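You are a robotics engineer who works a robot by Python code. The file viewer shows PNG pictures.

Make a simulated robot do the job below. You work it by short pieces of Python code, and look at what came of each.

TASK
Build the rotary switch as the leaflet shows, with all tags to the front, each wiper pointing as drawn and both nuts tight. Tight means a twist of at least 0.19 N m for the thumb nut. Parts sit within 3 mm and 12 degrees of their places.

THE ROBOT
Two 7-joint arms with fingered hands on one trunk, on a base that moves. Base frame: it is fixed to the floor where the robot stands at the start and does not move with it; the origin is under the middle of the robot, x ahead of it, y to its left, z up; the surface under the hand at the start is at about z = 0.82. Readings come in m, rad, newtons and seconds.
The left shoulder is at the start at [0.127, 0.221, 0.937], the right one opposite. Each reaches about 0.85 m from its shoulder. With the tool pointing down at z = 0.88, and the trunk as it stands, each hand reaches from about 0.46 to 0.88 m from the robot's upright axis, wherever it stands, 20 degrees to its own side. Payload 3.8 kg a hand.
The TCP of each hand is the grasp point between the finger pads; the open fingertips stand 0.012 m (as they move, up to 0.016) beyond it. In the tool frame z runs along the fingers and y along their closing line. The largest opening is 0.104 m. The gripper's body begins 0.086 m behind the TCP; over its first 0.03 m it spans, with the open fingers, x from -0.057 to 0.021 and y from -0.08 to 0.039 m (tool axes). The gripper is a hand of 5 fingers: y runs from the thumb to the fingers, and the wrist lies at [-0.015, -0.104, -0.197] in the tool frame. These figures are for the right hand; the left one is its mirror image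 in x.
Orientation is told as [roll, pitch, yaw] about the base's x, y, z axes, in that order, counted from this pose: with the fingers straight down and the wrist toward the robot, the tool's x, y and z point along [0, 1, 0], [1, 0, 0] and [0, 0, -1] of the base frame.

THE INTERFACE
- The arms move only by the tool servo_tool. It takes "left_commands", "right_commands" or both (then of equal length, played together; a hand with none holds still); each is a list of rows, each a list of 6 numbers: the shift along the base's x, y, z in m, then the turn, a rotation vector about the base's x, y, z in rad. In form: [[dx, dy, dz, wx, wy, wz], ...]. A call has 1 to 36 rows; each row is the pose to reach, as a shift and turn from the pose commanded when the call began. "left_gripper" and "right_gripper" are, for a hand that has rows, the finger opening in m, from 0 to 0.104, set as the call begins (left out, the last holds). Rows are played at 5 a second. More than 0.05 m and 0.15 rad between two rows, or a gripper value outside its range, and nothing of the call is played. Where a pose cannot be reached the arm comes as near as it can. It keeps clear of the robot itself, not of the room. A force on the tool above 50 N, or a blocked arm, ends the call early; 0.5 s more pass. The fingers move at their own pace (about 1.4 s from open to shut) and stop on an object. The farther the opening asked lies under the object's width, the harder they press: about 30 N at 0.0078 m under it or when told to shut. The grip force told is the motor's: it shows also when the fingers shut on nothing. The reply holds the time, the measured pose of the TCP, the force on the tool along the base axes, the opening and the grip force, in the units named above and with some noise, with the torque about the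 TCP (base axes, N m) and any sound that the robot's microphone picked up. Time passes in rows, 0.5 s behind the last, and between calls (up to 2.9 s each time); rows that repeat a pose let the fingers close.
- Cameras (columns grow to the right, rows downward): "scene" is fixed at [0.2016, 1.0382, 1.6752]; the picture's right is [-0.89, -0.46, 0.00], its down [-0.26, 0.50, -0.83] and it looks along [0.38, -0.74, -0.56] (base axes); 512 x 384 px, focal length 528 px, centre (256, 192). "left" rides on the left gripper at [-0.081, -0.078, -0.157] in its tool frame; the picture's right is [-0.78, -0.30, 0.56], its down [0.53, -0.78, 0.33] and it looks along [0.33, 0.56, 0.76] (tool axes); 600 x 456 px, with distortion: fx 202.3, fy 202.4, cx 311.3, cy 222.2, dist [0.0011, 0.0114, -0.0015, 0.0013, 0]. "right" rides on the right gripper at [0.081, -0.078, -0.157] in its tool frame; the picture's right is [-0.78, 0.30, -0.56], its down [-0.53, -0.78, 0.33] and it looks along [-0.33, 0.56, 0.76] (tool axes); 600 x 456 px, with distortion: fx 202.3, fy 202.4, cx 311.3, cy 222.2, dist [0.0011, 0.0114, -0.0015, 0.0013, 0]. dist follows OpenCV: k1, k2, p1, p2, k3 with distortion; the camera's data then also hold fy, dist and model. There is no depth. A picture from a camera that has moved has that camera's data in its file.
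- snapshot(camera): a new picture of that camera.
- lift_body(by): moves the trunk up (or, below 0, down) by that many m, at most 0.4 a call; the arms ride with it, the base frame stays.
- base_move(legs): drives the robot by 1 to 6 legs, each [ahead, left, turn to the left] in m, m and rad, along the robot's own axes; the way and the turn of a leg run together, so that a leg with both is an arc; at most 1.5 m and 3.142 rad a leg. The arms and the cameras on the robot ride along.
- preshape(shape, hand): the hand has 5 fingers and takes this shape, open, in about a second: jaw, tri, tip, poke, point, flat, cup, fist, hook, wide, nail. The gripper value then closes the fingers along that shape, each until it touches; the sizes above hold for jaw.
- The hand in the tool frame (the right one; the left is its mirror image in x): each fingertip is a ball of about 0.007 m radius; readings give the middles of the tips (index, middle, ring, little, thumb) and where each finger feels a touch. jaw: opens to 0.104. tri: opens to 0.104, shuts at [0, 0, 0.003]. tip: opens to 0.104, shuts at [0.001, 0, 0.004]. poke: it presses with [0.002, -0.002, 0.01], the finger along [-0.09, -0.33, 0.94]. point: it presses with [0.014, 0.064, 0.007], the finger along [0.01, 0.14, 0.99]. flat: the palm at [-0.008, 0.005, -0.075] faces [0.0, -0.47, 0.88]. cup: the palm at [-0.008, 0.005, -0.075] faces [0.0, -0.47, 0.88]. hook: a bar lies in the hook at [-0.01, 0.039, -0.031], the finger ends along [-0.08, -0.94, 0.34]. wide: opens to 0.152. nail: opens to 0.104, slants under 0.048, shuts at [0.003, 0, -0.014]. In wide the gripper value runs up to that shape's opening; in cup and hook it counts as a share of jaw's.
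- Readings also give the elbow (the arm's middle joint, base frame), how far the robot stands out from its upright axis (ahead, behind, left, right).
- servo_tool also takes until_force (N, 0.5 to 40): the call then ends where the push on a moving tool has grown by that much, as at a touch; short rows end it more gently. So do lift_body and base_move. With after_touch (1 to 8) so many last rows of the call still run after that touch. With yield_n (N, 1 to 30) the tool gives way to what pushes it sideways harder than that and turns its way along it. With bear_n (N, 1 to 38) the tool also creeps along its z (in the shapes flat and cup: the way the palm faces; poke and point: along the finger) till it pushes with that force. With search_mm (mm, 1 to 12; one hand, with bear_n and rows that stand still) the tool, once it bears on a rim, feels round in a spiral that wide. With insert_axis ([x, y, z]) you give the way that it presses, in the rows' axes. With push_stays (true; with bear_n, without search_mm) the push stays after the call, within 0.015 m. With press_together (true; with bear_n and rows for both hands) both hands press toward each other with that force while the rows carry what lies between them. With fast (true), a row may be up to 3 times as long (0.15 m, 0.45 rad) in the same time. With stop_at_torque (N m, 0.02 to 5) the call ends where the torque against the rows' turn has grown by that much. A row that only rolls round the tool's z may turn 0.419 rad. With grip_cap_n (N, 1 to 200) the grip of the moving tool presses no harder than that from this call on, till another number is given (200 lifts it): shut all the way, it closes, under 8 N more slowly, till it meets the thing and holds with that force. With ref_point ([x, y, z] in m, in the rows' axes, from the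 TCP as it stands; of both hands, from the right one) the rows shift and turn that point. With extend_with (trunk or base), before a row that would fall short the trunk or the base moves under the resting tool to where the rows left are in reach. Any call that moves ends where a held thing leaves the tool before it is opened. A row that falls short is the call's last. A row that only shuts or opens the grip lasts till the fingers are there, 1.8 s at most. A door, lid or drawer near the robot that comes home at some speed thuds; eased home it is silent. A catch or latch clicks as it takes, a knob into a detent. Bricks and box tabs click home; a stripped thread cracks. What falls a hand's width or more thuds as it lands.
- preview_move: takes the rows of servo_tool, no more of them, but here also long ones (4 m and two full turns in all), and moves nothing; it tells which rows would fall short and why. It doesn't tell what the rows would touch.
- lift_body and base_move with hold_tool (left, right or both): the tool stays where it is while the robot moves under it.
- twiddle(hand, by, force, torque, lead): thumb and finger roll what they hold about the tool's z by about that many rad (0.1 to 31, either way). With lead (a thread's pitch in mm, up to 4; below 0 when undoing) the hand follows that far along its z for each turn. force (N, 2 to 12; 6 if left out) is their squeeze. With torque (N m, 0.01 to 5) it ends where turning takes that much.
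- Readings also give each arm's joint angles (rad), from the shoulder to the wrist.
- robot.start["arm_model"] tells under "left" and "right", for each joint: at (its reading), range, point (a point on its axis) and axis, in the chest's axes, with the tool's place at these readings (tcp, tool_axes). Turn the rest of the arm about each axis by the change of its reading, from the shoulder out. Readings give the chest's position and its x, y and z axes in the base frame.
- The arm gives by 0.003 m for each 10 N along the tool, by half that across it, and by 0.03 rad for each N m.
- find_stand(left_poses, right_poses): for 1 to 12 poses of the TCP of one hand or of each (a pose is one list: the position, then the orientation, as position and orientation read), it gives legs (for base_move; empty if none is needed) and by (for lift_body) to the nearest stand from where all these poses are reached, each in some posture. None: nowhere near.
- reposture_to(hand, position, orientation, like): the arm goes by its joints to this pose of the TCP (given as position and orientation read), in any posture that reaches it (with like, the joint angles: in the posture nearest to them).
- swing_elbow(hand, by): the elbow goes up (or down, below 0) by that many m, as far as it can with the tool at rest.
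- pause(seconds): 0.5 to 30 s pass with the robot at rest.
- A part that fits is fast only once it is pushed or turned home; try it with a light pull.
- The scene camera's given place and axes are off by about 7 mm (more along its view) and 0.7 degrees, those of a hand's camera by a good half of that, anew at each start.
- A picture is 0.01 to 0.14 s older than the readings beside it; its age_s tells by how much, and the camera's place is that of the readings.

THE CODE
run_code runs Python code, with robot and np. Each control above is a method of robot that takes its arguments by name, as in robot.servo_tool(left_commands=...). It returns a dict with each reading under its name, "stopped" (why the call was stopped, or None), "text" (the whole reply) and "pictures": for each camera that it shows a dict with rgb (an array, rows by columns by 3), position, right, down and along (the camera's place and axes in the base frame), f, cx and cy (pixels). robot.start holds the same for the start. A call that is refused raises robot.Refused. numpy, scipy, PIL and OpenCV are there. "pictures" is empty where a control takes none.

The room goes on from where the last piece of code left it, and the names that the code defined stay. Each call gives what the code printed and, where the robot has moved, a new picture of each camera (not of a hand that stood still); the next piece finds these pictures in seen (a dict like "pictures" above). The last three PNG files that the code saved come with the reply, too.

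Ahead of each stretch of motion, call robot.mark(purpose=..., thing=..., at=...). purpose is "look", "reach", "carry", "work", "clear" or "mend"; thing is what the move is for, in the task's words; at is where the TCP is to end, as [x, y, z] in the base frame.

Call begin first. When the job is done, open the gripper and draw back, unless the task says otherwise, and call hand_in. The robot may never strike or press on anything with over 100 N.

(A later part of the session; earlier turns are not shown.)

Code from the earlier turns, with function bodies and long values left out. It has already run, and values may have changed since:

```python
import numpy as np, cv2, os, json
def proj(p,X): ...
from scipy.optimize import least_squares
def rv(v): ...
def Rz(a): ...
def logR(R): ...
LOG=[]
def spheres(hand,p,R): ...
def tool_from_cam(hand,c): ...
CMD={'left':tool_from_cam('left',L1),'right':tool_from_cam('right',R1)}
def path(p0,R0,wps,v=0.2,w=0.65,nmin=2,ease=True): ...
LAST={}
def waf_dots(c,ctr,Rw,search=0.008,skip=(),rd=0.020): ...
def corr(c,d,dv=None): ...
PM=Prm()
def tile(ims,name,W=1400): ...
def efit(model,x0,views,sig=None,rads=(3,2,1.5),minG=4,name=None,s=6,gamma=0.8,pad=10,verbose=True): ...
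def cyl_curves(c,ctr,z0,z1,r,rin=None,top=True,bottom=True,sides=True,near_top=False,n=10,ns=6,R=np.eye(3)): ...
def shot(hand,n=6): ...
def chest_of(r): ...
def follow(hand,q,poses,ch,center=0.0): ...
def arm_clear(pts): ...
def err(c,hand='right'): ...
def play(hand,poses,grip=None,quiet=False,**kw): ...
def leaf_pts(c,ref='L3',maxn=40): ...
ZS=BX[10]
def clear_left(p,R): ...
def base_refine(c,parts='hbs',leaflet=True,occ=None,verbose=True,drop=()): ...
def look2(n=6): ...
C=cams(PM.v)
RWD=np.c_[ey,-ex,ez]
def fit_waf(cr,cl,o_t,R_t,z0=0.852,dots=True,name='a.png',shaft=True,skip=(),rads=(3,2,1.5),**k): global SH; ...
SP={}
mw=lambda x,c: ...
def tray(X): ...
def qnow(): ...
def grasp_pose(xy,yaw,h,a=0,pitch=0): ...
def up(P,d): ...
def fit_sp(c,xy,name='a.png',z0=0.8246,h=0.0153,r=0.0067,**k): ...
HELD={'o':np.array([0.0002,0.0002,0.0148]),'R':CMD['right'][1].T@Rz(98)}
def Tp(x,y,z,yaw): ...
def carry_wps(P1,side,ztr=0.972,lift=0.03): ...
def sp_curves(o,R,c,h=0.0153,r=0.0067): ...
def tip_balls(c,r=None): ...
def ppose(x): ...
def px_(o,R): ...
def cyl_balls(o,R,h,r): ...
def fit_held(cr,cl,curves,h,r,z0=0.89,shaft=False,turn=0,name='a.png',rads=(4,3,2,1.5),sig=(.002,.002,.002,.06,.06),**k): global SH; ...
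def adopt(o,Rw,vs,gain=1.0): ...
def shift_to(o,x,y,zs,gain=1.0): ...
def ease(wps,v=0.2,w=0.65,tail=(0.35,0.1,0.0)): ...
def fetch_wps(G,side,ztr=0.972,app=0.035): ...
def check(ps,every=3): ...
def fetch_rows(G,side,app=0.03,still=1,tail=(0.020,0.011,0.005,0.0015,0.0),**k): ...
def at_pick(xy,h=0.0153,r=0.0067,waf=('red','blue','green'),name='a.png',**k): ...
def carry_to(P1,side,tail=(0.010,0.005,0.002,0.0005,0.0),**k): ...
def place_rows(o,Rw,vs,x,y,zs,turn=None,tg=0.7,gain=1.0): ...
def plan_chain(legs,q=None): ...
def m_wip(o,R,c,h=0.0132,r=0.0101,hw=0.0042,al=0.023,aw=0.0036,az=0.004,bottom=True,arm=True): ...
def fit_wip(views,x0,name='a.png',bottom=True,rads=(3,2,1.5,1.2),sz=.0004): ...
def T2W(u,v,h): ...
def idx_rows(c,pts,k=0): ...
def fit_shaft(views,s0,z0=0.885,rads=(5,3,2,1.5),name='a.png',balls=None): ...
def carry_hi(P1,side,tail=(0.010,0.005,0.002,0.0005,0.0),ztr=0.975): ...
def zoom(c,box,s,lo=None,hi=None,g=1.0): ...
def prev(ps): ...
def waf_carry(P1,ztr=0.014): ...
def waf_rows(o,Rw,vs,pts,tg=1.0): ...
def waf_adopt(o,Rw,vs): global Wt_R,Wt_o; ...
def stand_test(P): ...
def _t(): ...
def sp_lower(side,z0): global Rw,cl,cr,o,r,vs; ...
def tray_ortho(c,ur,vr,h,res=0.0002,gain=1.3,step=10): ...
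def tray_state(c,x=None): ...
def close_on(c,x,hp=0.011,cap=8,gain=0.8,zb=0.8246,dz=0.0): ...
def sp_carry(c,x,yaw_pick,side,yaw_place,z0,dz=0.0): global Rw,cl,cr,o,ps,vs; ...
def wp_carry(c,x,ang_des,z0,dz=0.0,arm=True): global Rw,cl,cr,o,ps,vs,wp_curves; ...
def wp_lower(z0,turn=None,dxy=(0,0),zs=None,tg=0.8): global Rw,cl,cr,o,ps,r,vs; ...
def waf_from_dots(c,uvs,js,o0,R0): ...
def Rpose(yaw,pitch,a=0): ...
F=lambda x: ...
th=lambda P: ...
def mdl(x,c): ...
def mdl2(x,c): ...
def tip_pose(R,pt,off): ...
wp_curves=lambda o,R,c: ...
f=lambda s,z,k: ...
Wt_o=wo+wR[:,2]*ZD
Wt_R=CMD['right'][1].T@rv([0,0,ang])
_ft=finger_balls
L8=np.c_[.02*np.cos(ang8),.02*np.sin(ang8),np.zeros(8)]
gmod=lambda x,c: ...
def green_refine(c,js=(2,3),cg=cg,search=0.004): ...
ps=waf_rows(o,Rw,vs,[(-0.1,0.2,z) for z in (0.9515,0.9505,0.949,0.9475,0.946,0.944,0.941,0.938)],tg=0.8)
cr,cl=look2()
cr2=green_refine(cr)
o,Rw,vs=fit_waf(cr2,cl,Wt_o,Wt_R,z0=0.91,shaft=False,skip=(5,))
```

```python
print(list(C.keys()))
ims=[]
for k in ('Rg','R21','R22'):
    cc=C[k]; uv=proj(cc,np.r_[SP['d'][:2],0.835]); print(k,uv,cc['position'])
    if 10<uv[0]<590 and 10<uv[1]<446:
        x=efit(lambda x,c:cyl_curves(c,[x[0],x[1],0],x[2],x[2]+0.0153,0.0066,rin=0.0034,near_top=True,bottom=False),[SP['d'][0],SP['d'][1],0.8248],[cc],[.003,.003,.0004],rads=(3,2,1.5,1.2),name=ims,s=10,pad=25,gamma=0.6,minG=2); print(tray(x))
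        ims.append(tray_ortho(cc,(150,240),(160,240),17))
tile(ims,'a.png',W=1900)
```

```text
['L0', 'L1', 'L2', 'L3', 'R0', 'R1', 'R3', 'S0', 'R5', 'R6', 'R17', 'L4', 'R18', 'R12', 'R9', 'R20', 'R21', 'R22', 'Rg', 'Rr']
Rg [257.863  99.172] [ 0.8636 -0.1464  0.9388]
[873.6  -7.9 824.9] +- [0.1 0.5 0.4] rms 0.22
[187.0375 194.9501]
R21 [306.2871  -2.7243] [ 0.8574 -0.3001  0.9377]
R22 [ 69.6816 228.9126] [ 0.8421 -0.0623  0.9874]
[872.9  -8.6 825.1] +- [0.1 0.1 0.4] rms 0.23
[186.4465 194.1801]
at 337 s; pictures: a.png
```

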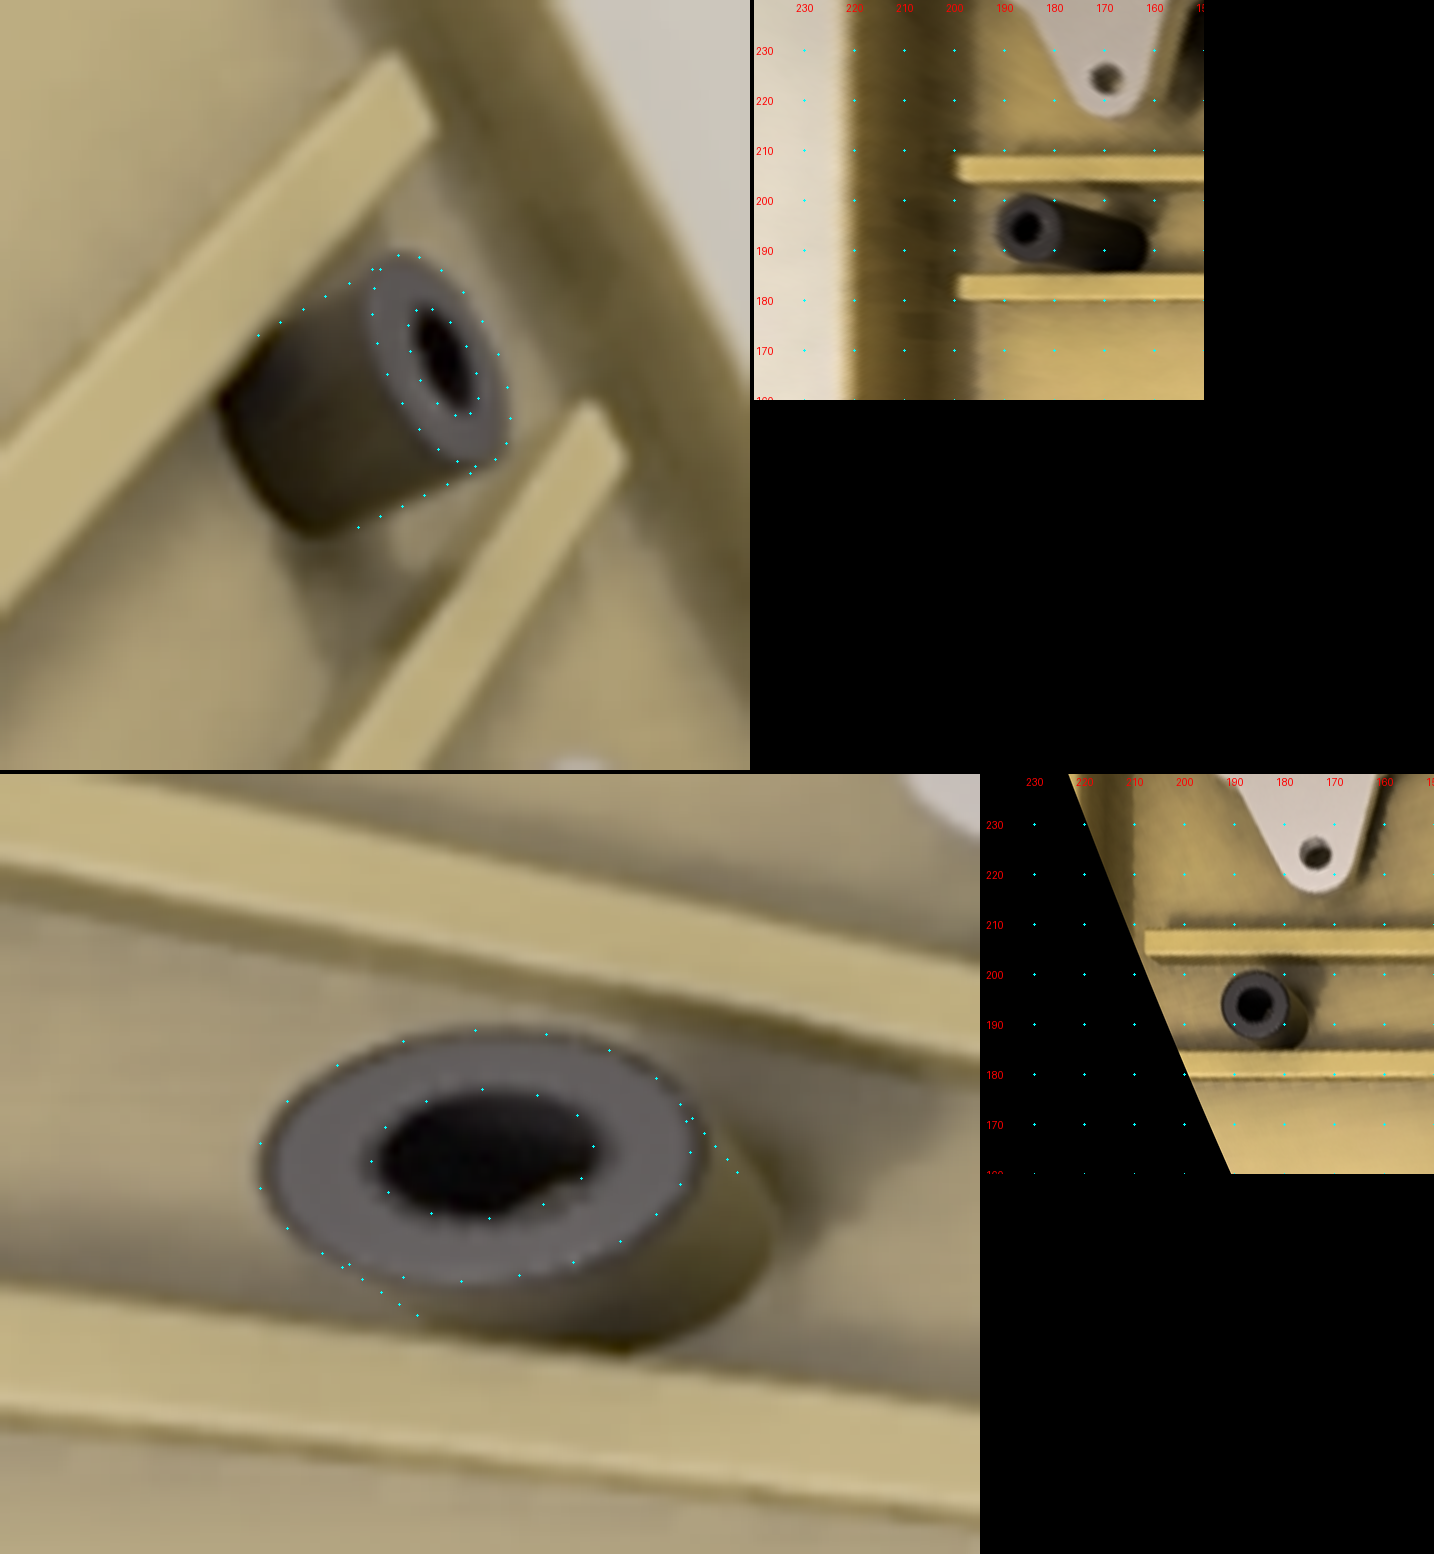

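```python
X,U,K=leaf_pts(cl); X=np.array(X); print(X.min(0),X.max(0)); print(X[np.argsort(X[:,1])[:4]])
SP['d'][:2]=T2W(186.7,194.4,0)[:2]
Gd=grasp_pose(T2W(186.3,195.0,0)[:2],98,0.0118,pitch=-3); Hd=up(Gd,0.05)
p,R=CMD['right']; w=logR(Hd[1]@R.T); d=(Hd[0]-p)[:2]; f=lambda s,z,k:(np.r_[p[:2]+d*s,z],rv(w*k)@R)
ps2=[CMD['right'],up(CMD['right'],0.002)]+path(p+[0,0,0.002],R,[(np.r_[p[:2],0.972],R),f(0.07,0.982,0.03),f(0.35,0.975,0.35),f(0.8,0.925,0.85),Hd],v=0.2,w=0.65)
check(ps2+[Gd])
print(min(np.linalg.norm(spheres('right',*k)[0][:,None]-X[None],axis=2).min() for k in ps2))
```

```text
[0.8133 0.1792 0.876 ] [0.9249 0.5118 1.0544]
[[0.8244 0.1792 0.8765]
 [0.8449 0.1832 0.9129]
 [0.8652 0.1877 0.9489]
 [0.8852 0.1912 0.9841]]
rows 15 min clear 0.070 min margin 0.14 max err 0.0000 end q [ 2.1   0.49 -1.37  0.86  2.11 -1.5  -1.11] elbow [ 0.62 -0.26  0.96]
every row is in reach
0.09312921776998687
at 337 s; pictures: scene
```

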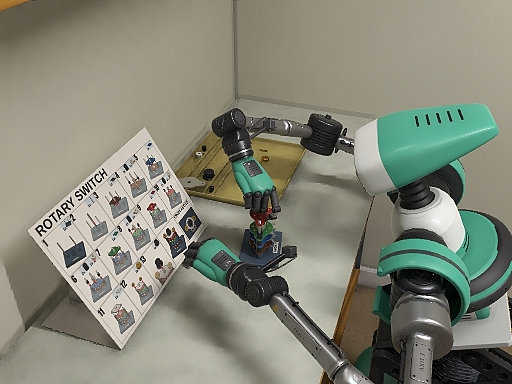

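```python
robot.mark(purpose='reach',thing='spacer',at=Gd[0].round(4).tolist())
r=play('right',ps2,grip=0.064,grip_cap_n=8)
r=robot.preshape(shape='tip',hand='right'); LOG.append({k:v for k,v in r.items() if k!='pictures'}); LAST['r']=r
finger_balls=_ft
c0=shot('right',6); C['Rd0']=c0
r=play('right',[up(Gd,d) for d in (0.048,0.044,0.038,0.030,0.022,0.016,0.013,0.012)],grip=0.015)
c=shot('right',6); err(c); C['Rd']=c; ims=[]
x=efit(lambda x,c:cyl_curves(c,[x[0],x[1],0],x[2],x[2]+0.0153,0.0066,rin=0.0034,near_top=True,bottom=False),[SP['d'][0],SP['d'][1],0.8248],[c],[.003,.003,.0005],rads=(3,2,1.5,1.2),name=ims,s=10,pad=25,gamma=0.6,minG=2); tray_state(c,x)
cl=base_refine(shot('left',6)); ims.append(zoom(cl,(430,100,600,330),5)); tile(ims,'a.png',W=1900)
```

```text
t 340.8 p [873.1 -10.  889.1] cmd [874.3  -8.5 890.3] F [-0.6, -0.2, -1.0] T [-0.02, -0.05, 0.0] w 0.0641 g 0.0 elb [ 0.61 -0.24  0.98]
    idx [ 0.1 39.2 -1.6] thumb [ -0.7 -40.   -2.6] touch None
t 344.6 p [874.1  -8.5 853.3] cmd [874.3  -8.5 852.3] F [0.1, 0.3, -0.6] T [-0.01, 0.01, -0.01] w 0.0161 g 0.0 elb [ 0.62 -0.26  0.96]
    idx [ 1.1 10.8  2.6] thumb [ -0.4 -13.3   2.4] touch None
pose err mm [-0.8  1.2  0.9] deg [-0.08  0.07 -0.22]
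[871.5  -7.  824.9] +- [0.2 0.3 0.5] rms 0.15
idx [198.7 193.9] h 26.7; thumb [174.6 195.3] h 25.7; part [188.3 193. ]
refine n 29 [ 1.2 -0.7  0.8  0.2 -0.2 -1.3] rms 0.06
at 345 s; pictures: scene, right, a.png
```

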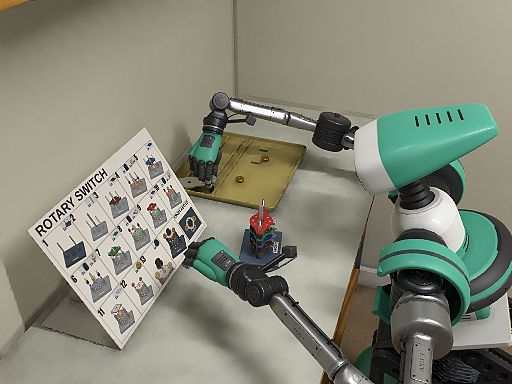

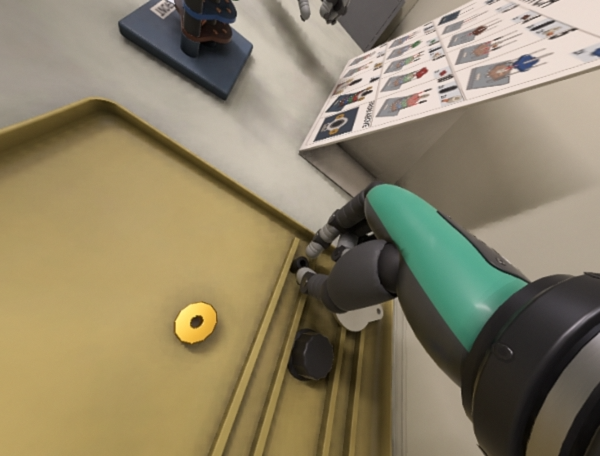

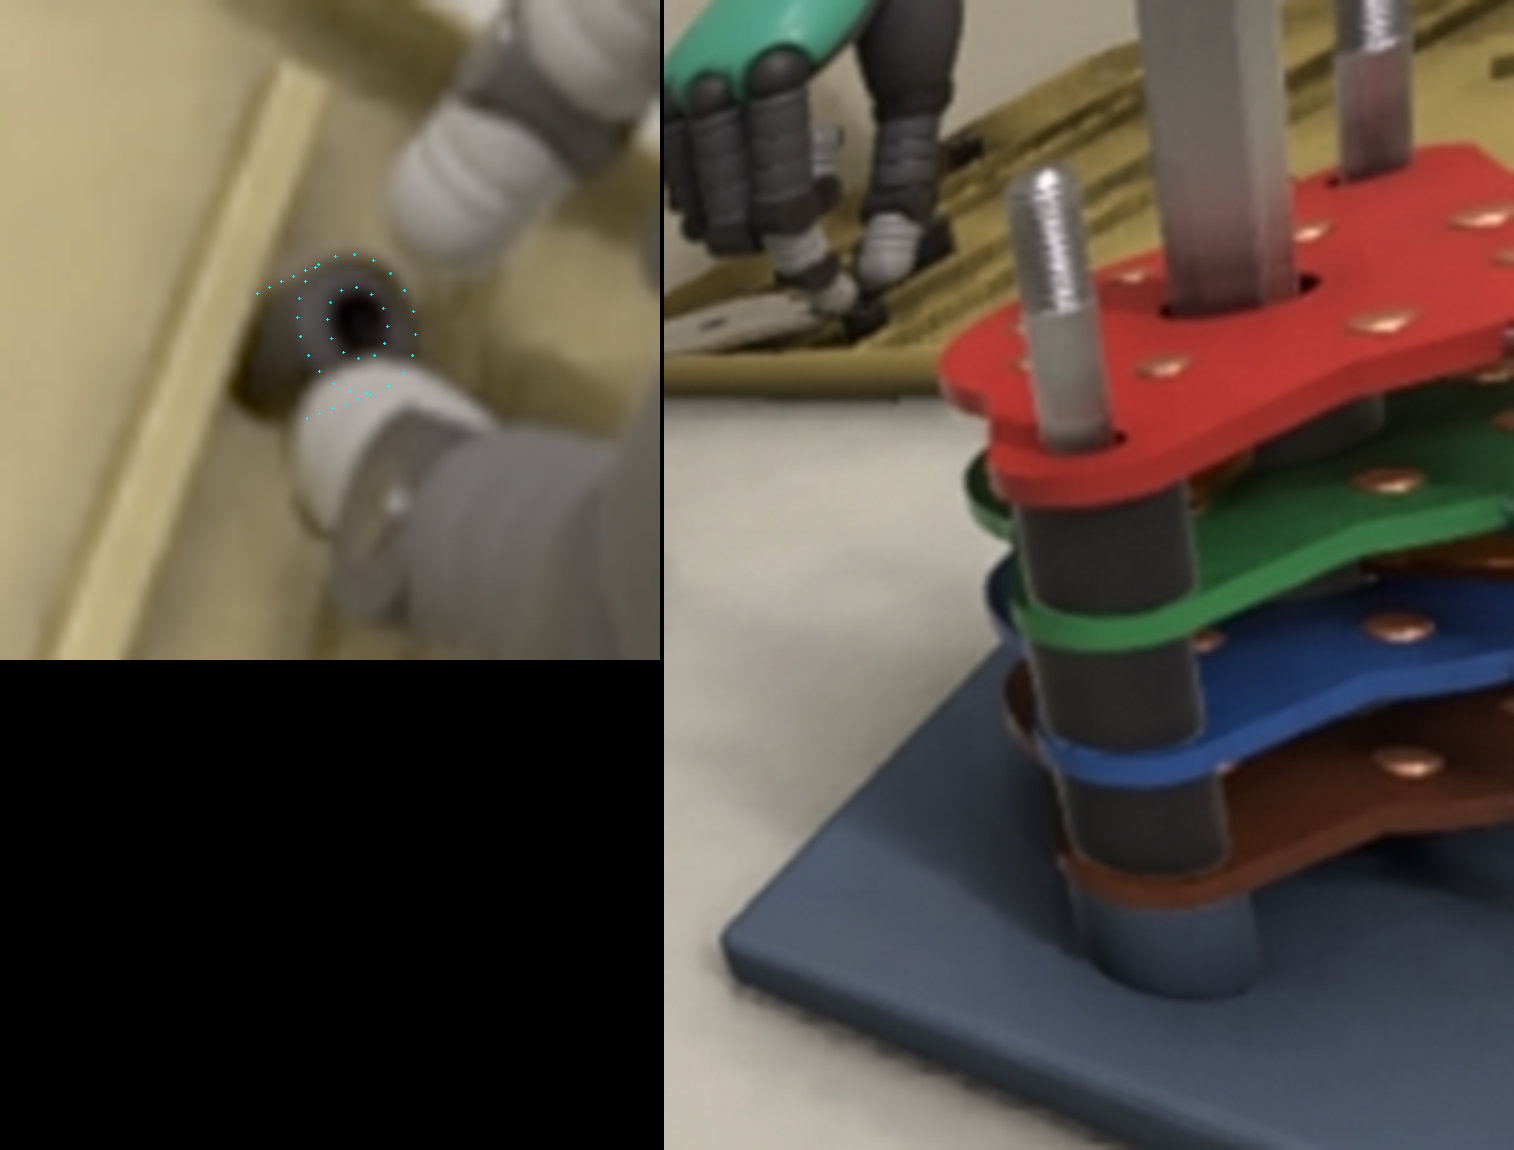

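```python
p,R=c['tool']; cur=p+R@np.array([0.0002,-0.0003,0.0033]); P=CMD['right']
ps=[(P[0]+T2W(u,v,h)-cur,P[1]) for u,v,h in ((187.5,194,25.5),(188,193.7,24.5),(188,193.6,21),(188,193.6,17),(188,193.6,14),(188,193.6,12.8),(188,193.6,12.5))]
r=play('right',ps,grip=0.0182,until_force=2.5)
c=shot('right',6); err(c); ims=[]
x=efit(lambda x,c:cyl_curves(c,[x[0],x[1],0],x[2],x[2]+0.0153,0.0066,rin=0.0034,near_top=True,bottom=False),[x[0],x[1],0.8248],[c],[.003,.003,.0005],rads=(3,2,1.5,1.2),name='a.png',s=10,pad=25,gamma=0.6,minG=2); tray_state(c,x)
```

```text
t 346.5 p [874.1  -7.5 840.4] cmd [873.1  -8.3 839.3] F [0.1, 0.1, -0.2] T [0.0, -0.01, 0.03] w 0.0176 g 0.0 elb [ 0.62 -0.26  0.96]
    idx [-0.2 15.2  4.3] thumb [  0.2 -17.4   2.9] touch None
pose err mm [ 0.4 -0.1  1. ] deg [-0.02 -0.01 -0.24]
[872.2  -7.6 824.9] +- [0.3 0.3 0.5] rms 0.2
idx [202.  195.1] h 12.5; thumb [169.4 194.6] h 12.2; part [187.5 193.6]
at 346 s; pictures: scene, right, a.png
```

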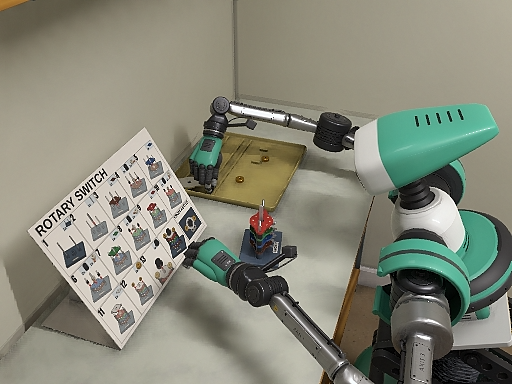

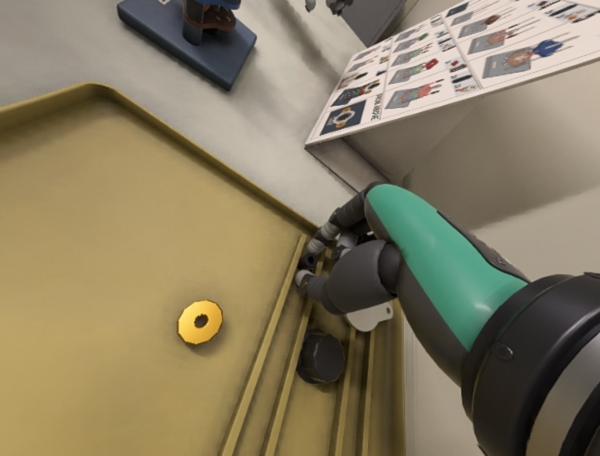

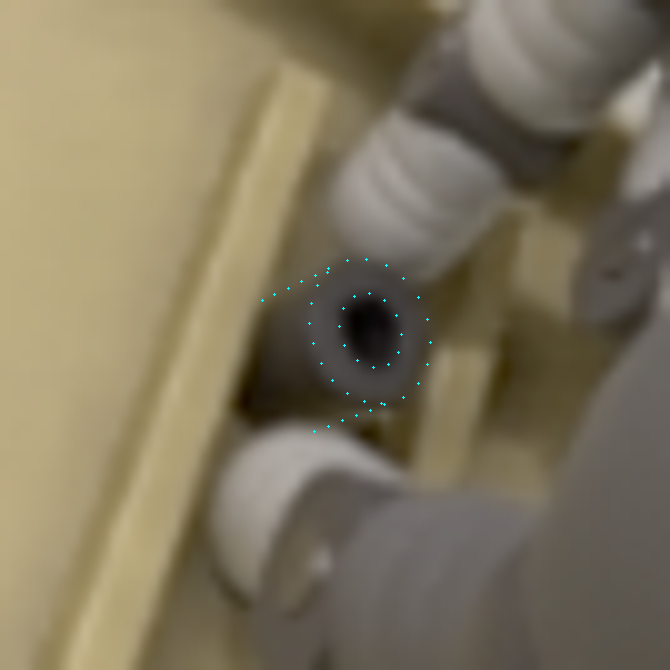

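```python
C['Rd2']=c
sp_carry(c,x,98,1,65,0.914)
```

```text
t 347.3 p [873.2  -7.8 839.5] cmd [872.5  -7.5 839.3] F [0.9, -0.5, -0.1] T [-0.02, 0.04, 0.01] w 0.0099 g 8.1 elb [ 0.61 -0.26  0.96]
    idx [ 0.8 11.2  3.5] thumb [  0.6 -13.2   3. ] touch [[0.0008, 0.006, 0.0037], None, None, None, [0.0019, -0.0074, 0.003]]
True [ 0.0006 -0.0009  0.0158]
every row is in reach clear 0.072 17
t 350.9 p [620.3 188.8 964.2] cmd [622.5 188.9 964.9] F [0.6, 0.0, -0.4] T [-0.04, -0.03, 0.03] w 0.0095 g 3.3 elb [ 0.58 -0.24  1.09]
    idx [ 0.5 11.8  4.1] thumb [  0.6 -13.2   3. ] touch [[-0.0002, 0.0065, 0.004], None, None, None, [0.0015, -0.0067, 0.0026]]
refine n 14 [ 1.2 -1.1 -0.1  2.2  0.6 -2.9] rms 0.09
refine n 29 [ 1.1 -0.6  1.   0.4 -0.4 -1.5] rms 0.05
part mm [ -0.8  41.8 949.4] tilt/turn deg [-1.7 -2.8 44.4] 
in tool [ 1.8 -0.5 15.3]
pose err mm [-0.1 -0.5 -0.2] deg [ 0.11 -0.27  0.05]
at 351 s; pictures: scene, right, a.png
```

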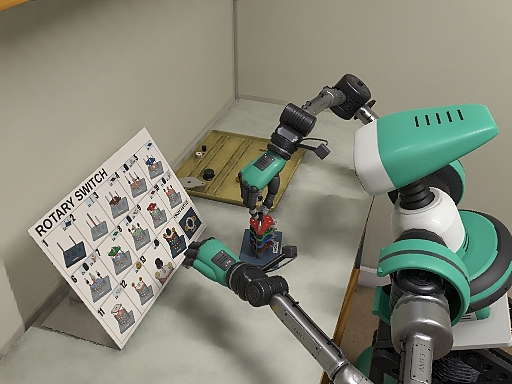

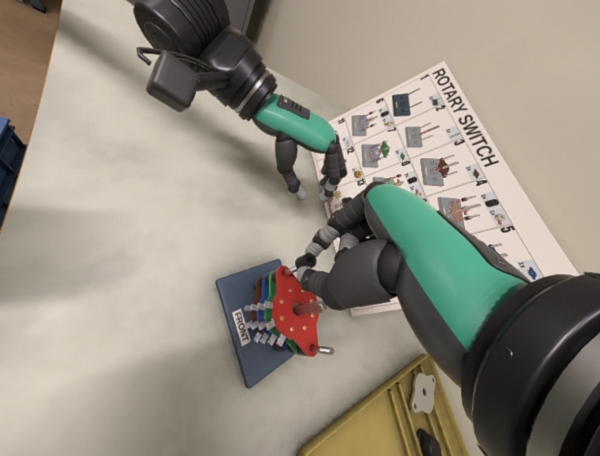

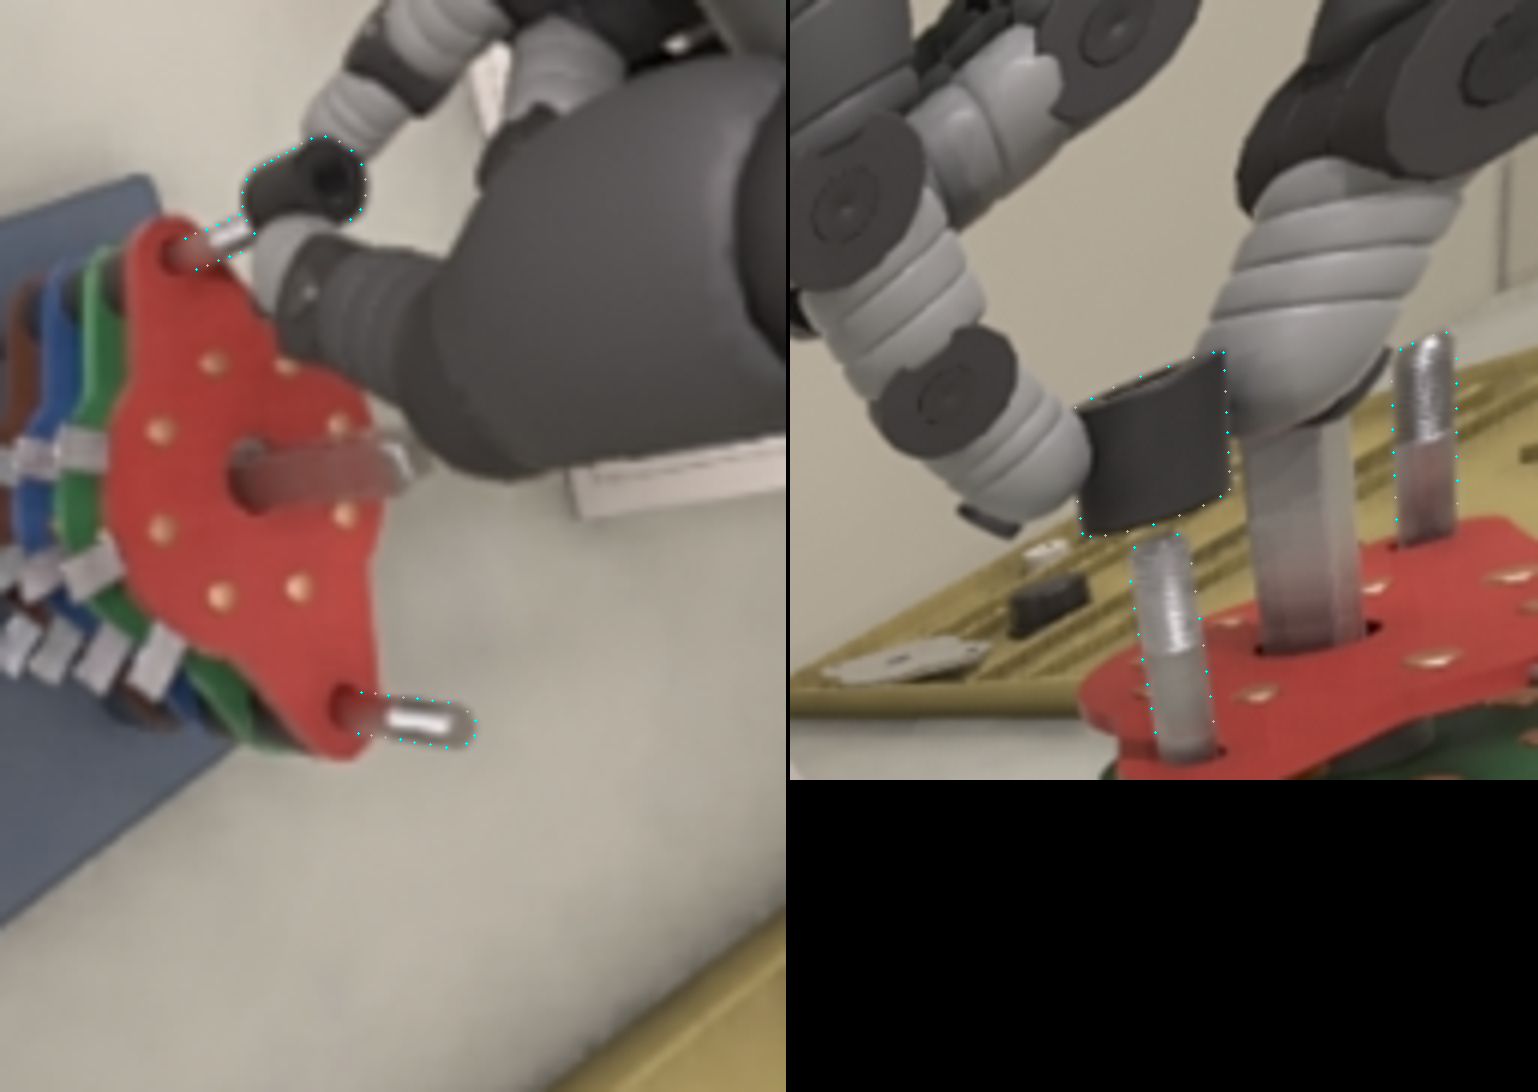

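```python
sp_lower(1,0.914)
```

```text
t 352.7 p [624.3 186.8 948.9] cmd [624.3 187.4 948.6] F [-0.5, 1.0, 0.2] T [0.01, -0.04, 0.02] w 0.0095 g 3.5 elb [ 0.58 -0.25  1.07]
    idx [ 0.5 11.8  4.1] thumb [  0.6 -13.2   3. ] touch [[0.0014, 0.0056, 0.0032], None, None, None, [0.0015, -0.0068, 0.0026]]
refine n 18 [ 1.  -0.5 -0.4 -0.2  0.6 -1.1] rms 0.11
refine n 29 [ 1.2 -0.6  0.8  0.1 -0.2 -1.4] rms 0.07
part mm [  0.7  39.8 934.7] tilt/turn deg [-0.3 -0.7 44.4] 
in tool [ 1.8 -0.4 15.4]
pose err mm [ 0.6 -0.5  1.5] deg [ 0.15 -0.12  0.01]
at 353 s; pictures: scene, right, a.png
```

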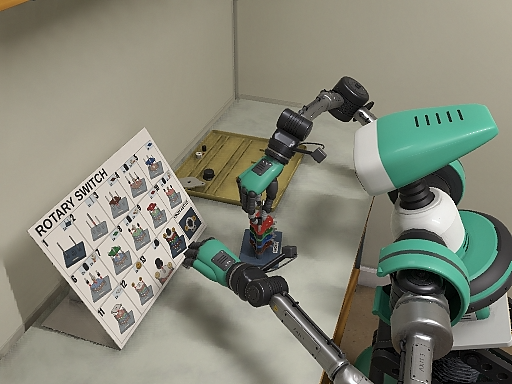

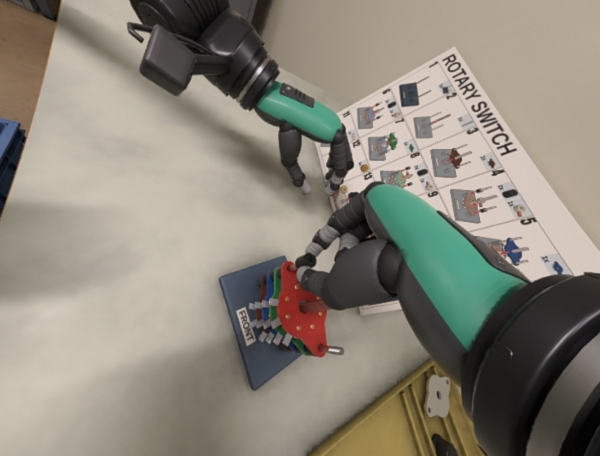

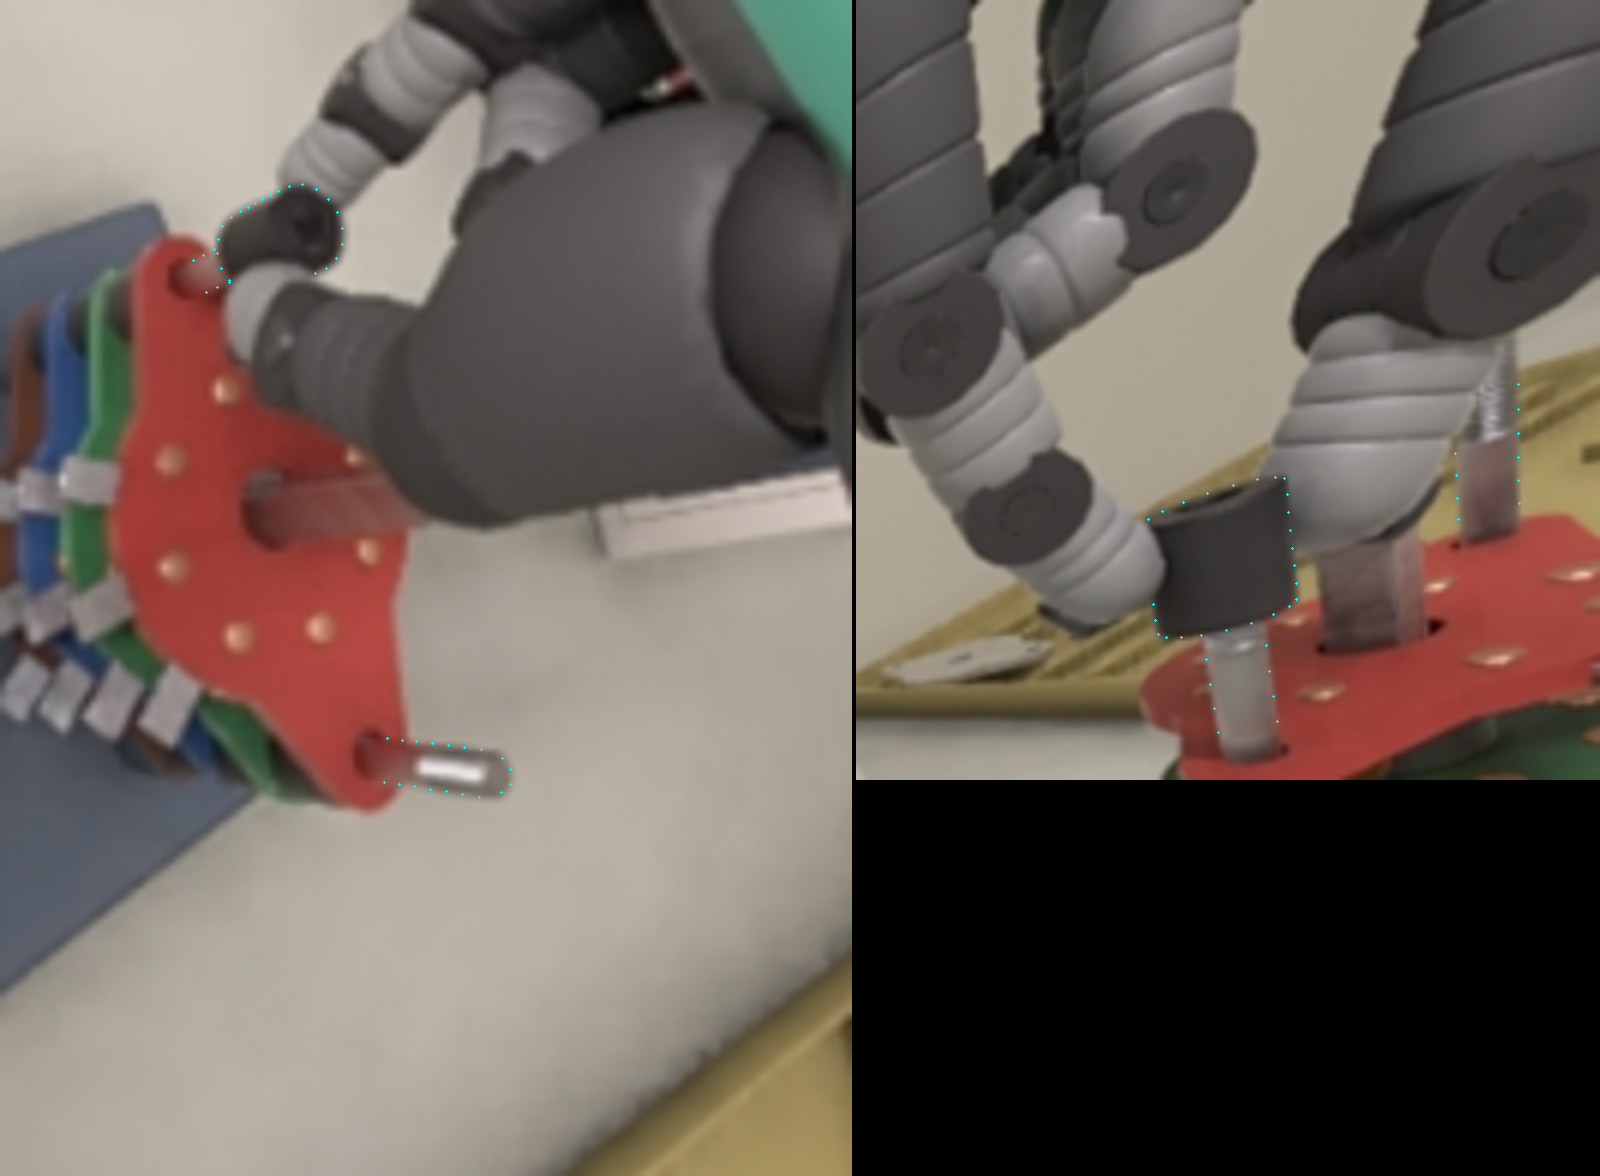

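```python
for a in (-28,-31,-35):
    G=grasp_pose(T2W(-17.7,305,0)[:2],96,0.0118,a=a); ps=fetch_rows(G,1); t=prev(ps+[up(G,-0.004)])
    o_=follow('right',qnow(),ps,chest_of(LOG[-1])); print(a,t[:60],o_[-1][0].round(2),round(min(arm_clear(k[2]) for k in o_),3))
    if 'every row' in t and o_[-1][0][3]>0.45: break
robot.mark(purpose='reach',thing='spacer',at=G[0].round(4).tolist())
r=play('right',ps,grip=0.017,grip_cap_n=8)
c=shot('right',6); err(c); ims=[]
x=efit(lambda x,c:cyl_curves(c,[x[0],x[1],0],x[2],x[2]+0.0153,0.0066,rin=0.0034,near_top=True,bottom=False),[*T2W(-17.7,305,0)[:2],0.8250],[c],[.003,.003,.0006],rads=(3,2,1.5,1.2),name=ims,s=10,pad=30,gamma=0.6,minG=2); tray_state(c,x)
x3=fit_wip([c],np.r_[T2W(25.5,304,0)[:2],0.8250,np.radians(-100)],name=ims,sz=.0005,bottom=False); print(tray(x3))
cl=base_refine(shot('left',6)); ims.append(zoom(cl,(430,100,600,330),4)); tile(ims,'a.png',W=1900)
```

```text
-28 right hand would fall short: row 17, 18, 19, 20, 21, 22, 23, [ 2.13  0.5  -1.33  0.28  2.03 -1.42 -1.88] 0.073
-31 every row is in reach [ 2.11  0.59 -1.34  0.44  2.05 -1.35 -1.85] 0.07
-35 every row is in reach [ 2.07  0.71 -1.34  0.67  2.06 -1.24 -1.81] 0.062
t 358.1 p [1009.3 -195.3  840.9] cmd [1009.2 -195.5  840. ] F [-0.2, -0.2, 0.3] T [-0.01, -0.01, 0.01] w 0.0162 g 0.1 elb [ 0.6  -0.32  0.95]
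    idx [ 0.8 15.1  4. ] thumb [  0.4 -15.4   2.8] touch None
pose err mm [-0.1  0.4  1.9] deg [-0.2  -0.22 -0.04]
[1012.3 -194.9  825.1] +- [1.  0.6 0.5] rms 0.22
idx [ -1.9 305.6] h 13.7; thumb [-32.4 304.2] h 15.0; part [-17.3 306.6]
wiper [1002.5 -156.4  825.2] -81.8
[ 22.3211 302.226 ]
refine n 29 [ 1.5 -0.4  0.4 -0.2  0.2 -1.3] rms 0.07
at 358 s; pictures: scene, right, a.png
```

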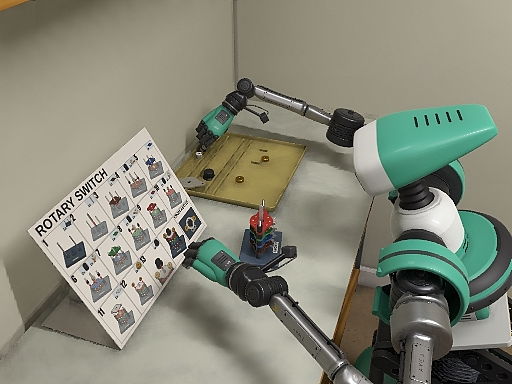

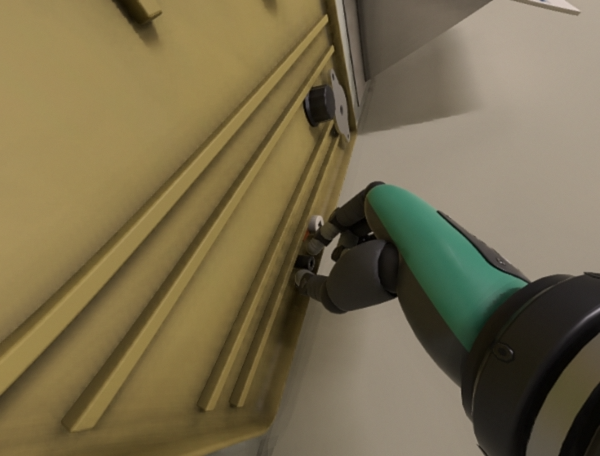

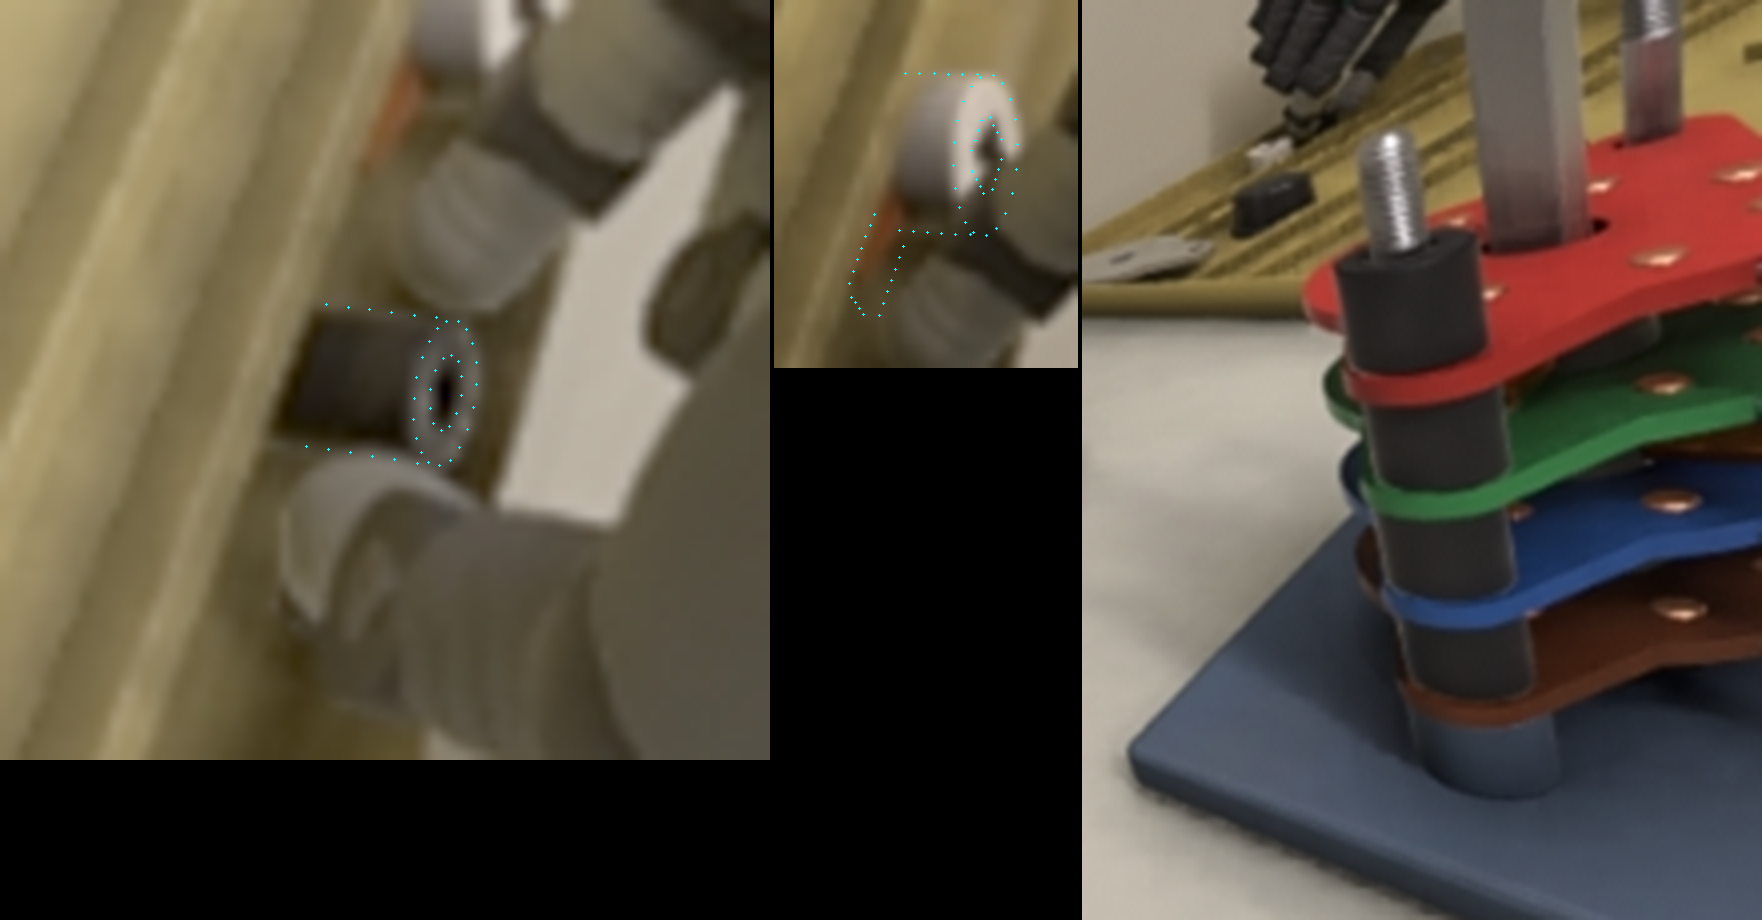

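```python
x[:2]=T2W(-17.4,305.8,0)[:2]
r,ok=close_on(c,x,dz=-0.002,zb=0.8253); HELD['R']=CMD['right'][1].T@Rz(96); print(ok,HELD['o'].round(4))
if ok:
    P1=Tp(0,-40,ZS+0.004,55); ps=carry_to(P1,-1); t=prev(ps+[up(ps[-1],-0.017)])
    o_=follow('right',qnow(),ps,chest_of(LOG[-1])); cl_=min(arm_clear(k[2]) for k in o_); print(t,'clear',round(cl_,3),len(ps),min(clear_left(*k) for k in ps))
    if 'every row' in t and cl_>0.04:
        robot.mark(purpose='carry',thing='spacer',at=P1[0].round(4).tolist())
        r=play('right',ps); cr,cl=look2(); o,Rw,vs=fit_held(cr,cl,sp_curves,0.0153,0.0067,z0=0.927)
```

```text
t 359.0 p [1009.9 -194.9  836.5] cmd [1009.9 -195.4  838. ] F [0.0, 0.0, 1.5] T [0.01, -0.01, -0.03] w 0.0088 g 7.8 elb [ 0.6  -0.32  0.95]
    idx [ 1.1 11.4  4.3] thumb [ -0.2 -13.7   2.7] touch [[0.0007, 0.0058, 0.005], None, None, None, [0.0002, -0.0069, 0.0023]]
True [ 0.0072 -0.0003  0.0128]
every row is in reach clear 0.068 21 0.117
t 363.4 p [649.4 113.9 963.2] cmd [648.9 115.3 963.7] F [0.6, -1.0, -0.2] T [-0.02, 0.0, -0.01] w 0.0096 g 4.1 elb [ 0.57 -0.24  1.1 ]
    idx [ 1.1 11.4  4.3] thumb [  0.4 -12.7   3.4] touch [[-0.0003, 0.0068, 0.0047], None, None, None, [-0.0008, -0.0061, 0.0034]]
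refine n 17 [ 0.4 -0.4  0.8  0.5 -0.6 -0.4] rms 0.07
refine n 29 [ 1.1 -0.5  0.9  0.2 -0.2 -1.2] rms 0.07
part mm [  1.9 -42.  949.5] tilt/turn deg [-1.5 -0.5 34.6] 
in tool [ 4.6  0.4 15.3]
pose err mm [-0.3 -0.8  1. ] deg [-0.01 -0.06  0.17]
at 363 s; pictures: scene, right, a.png
```

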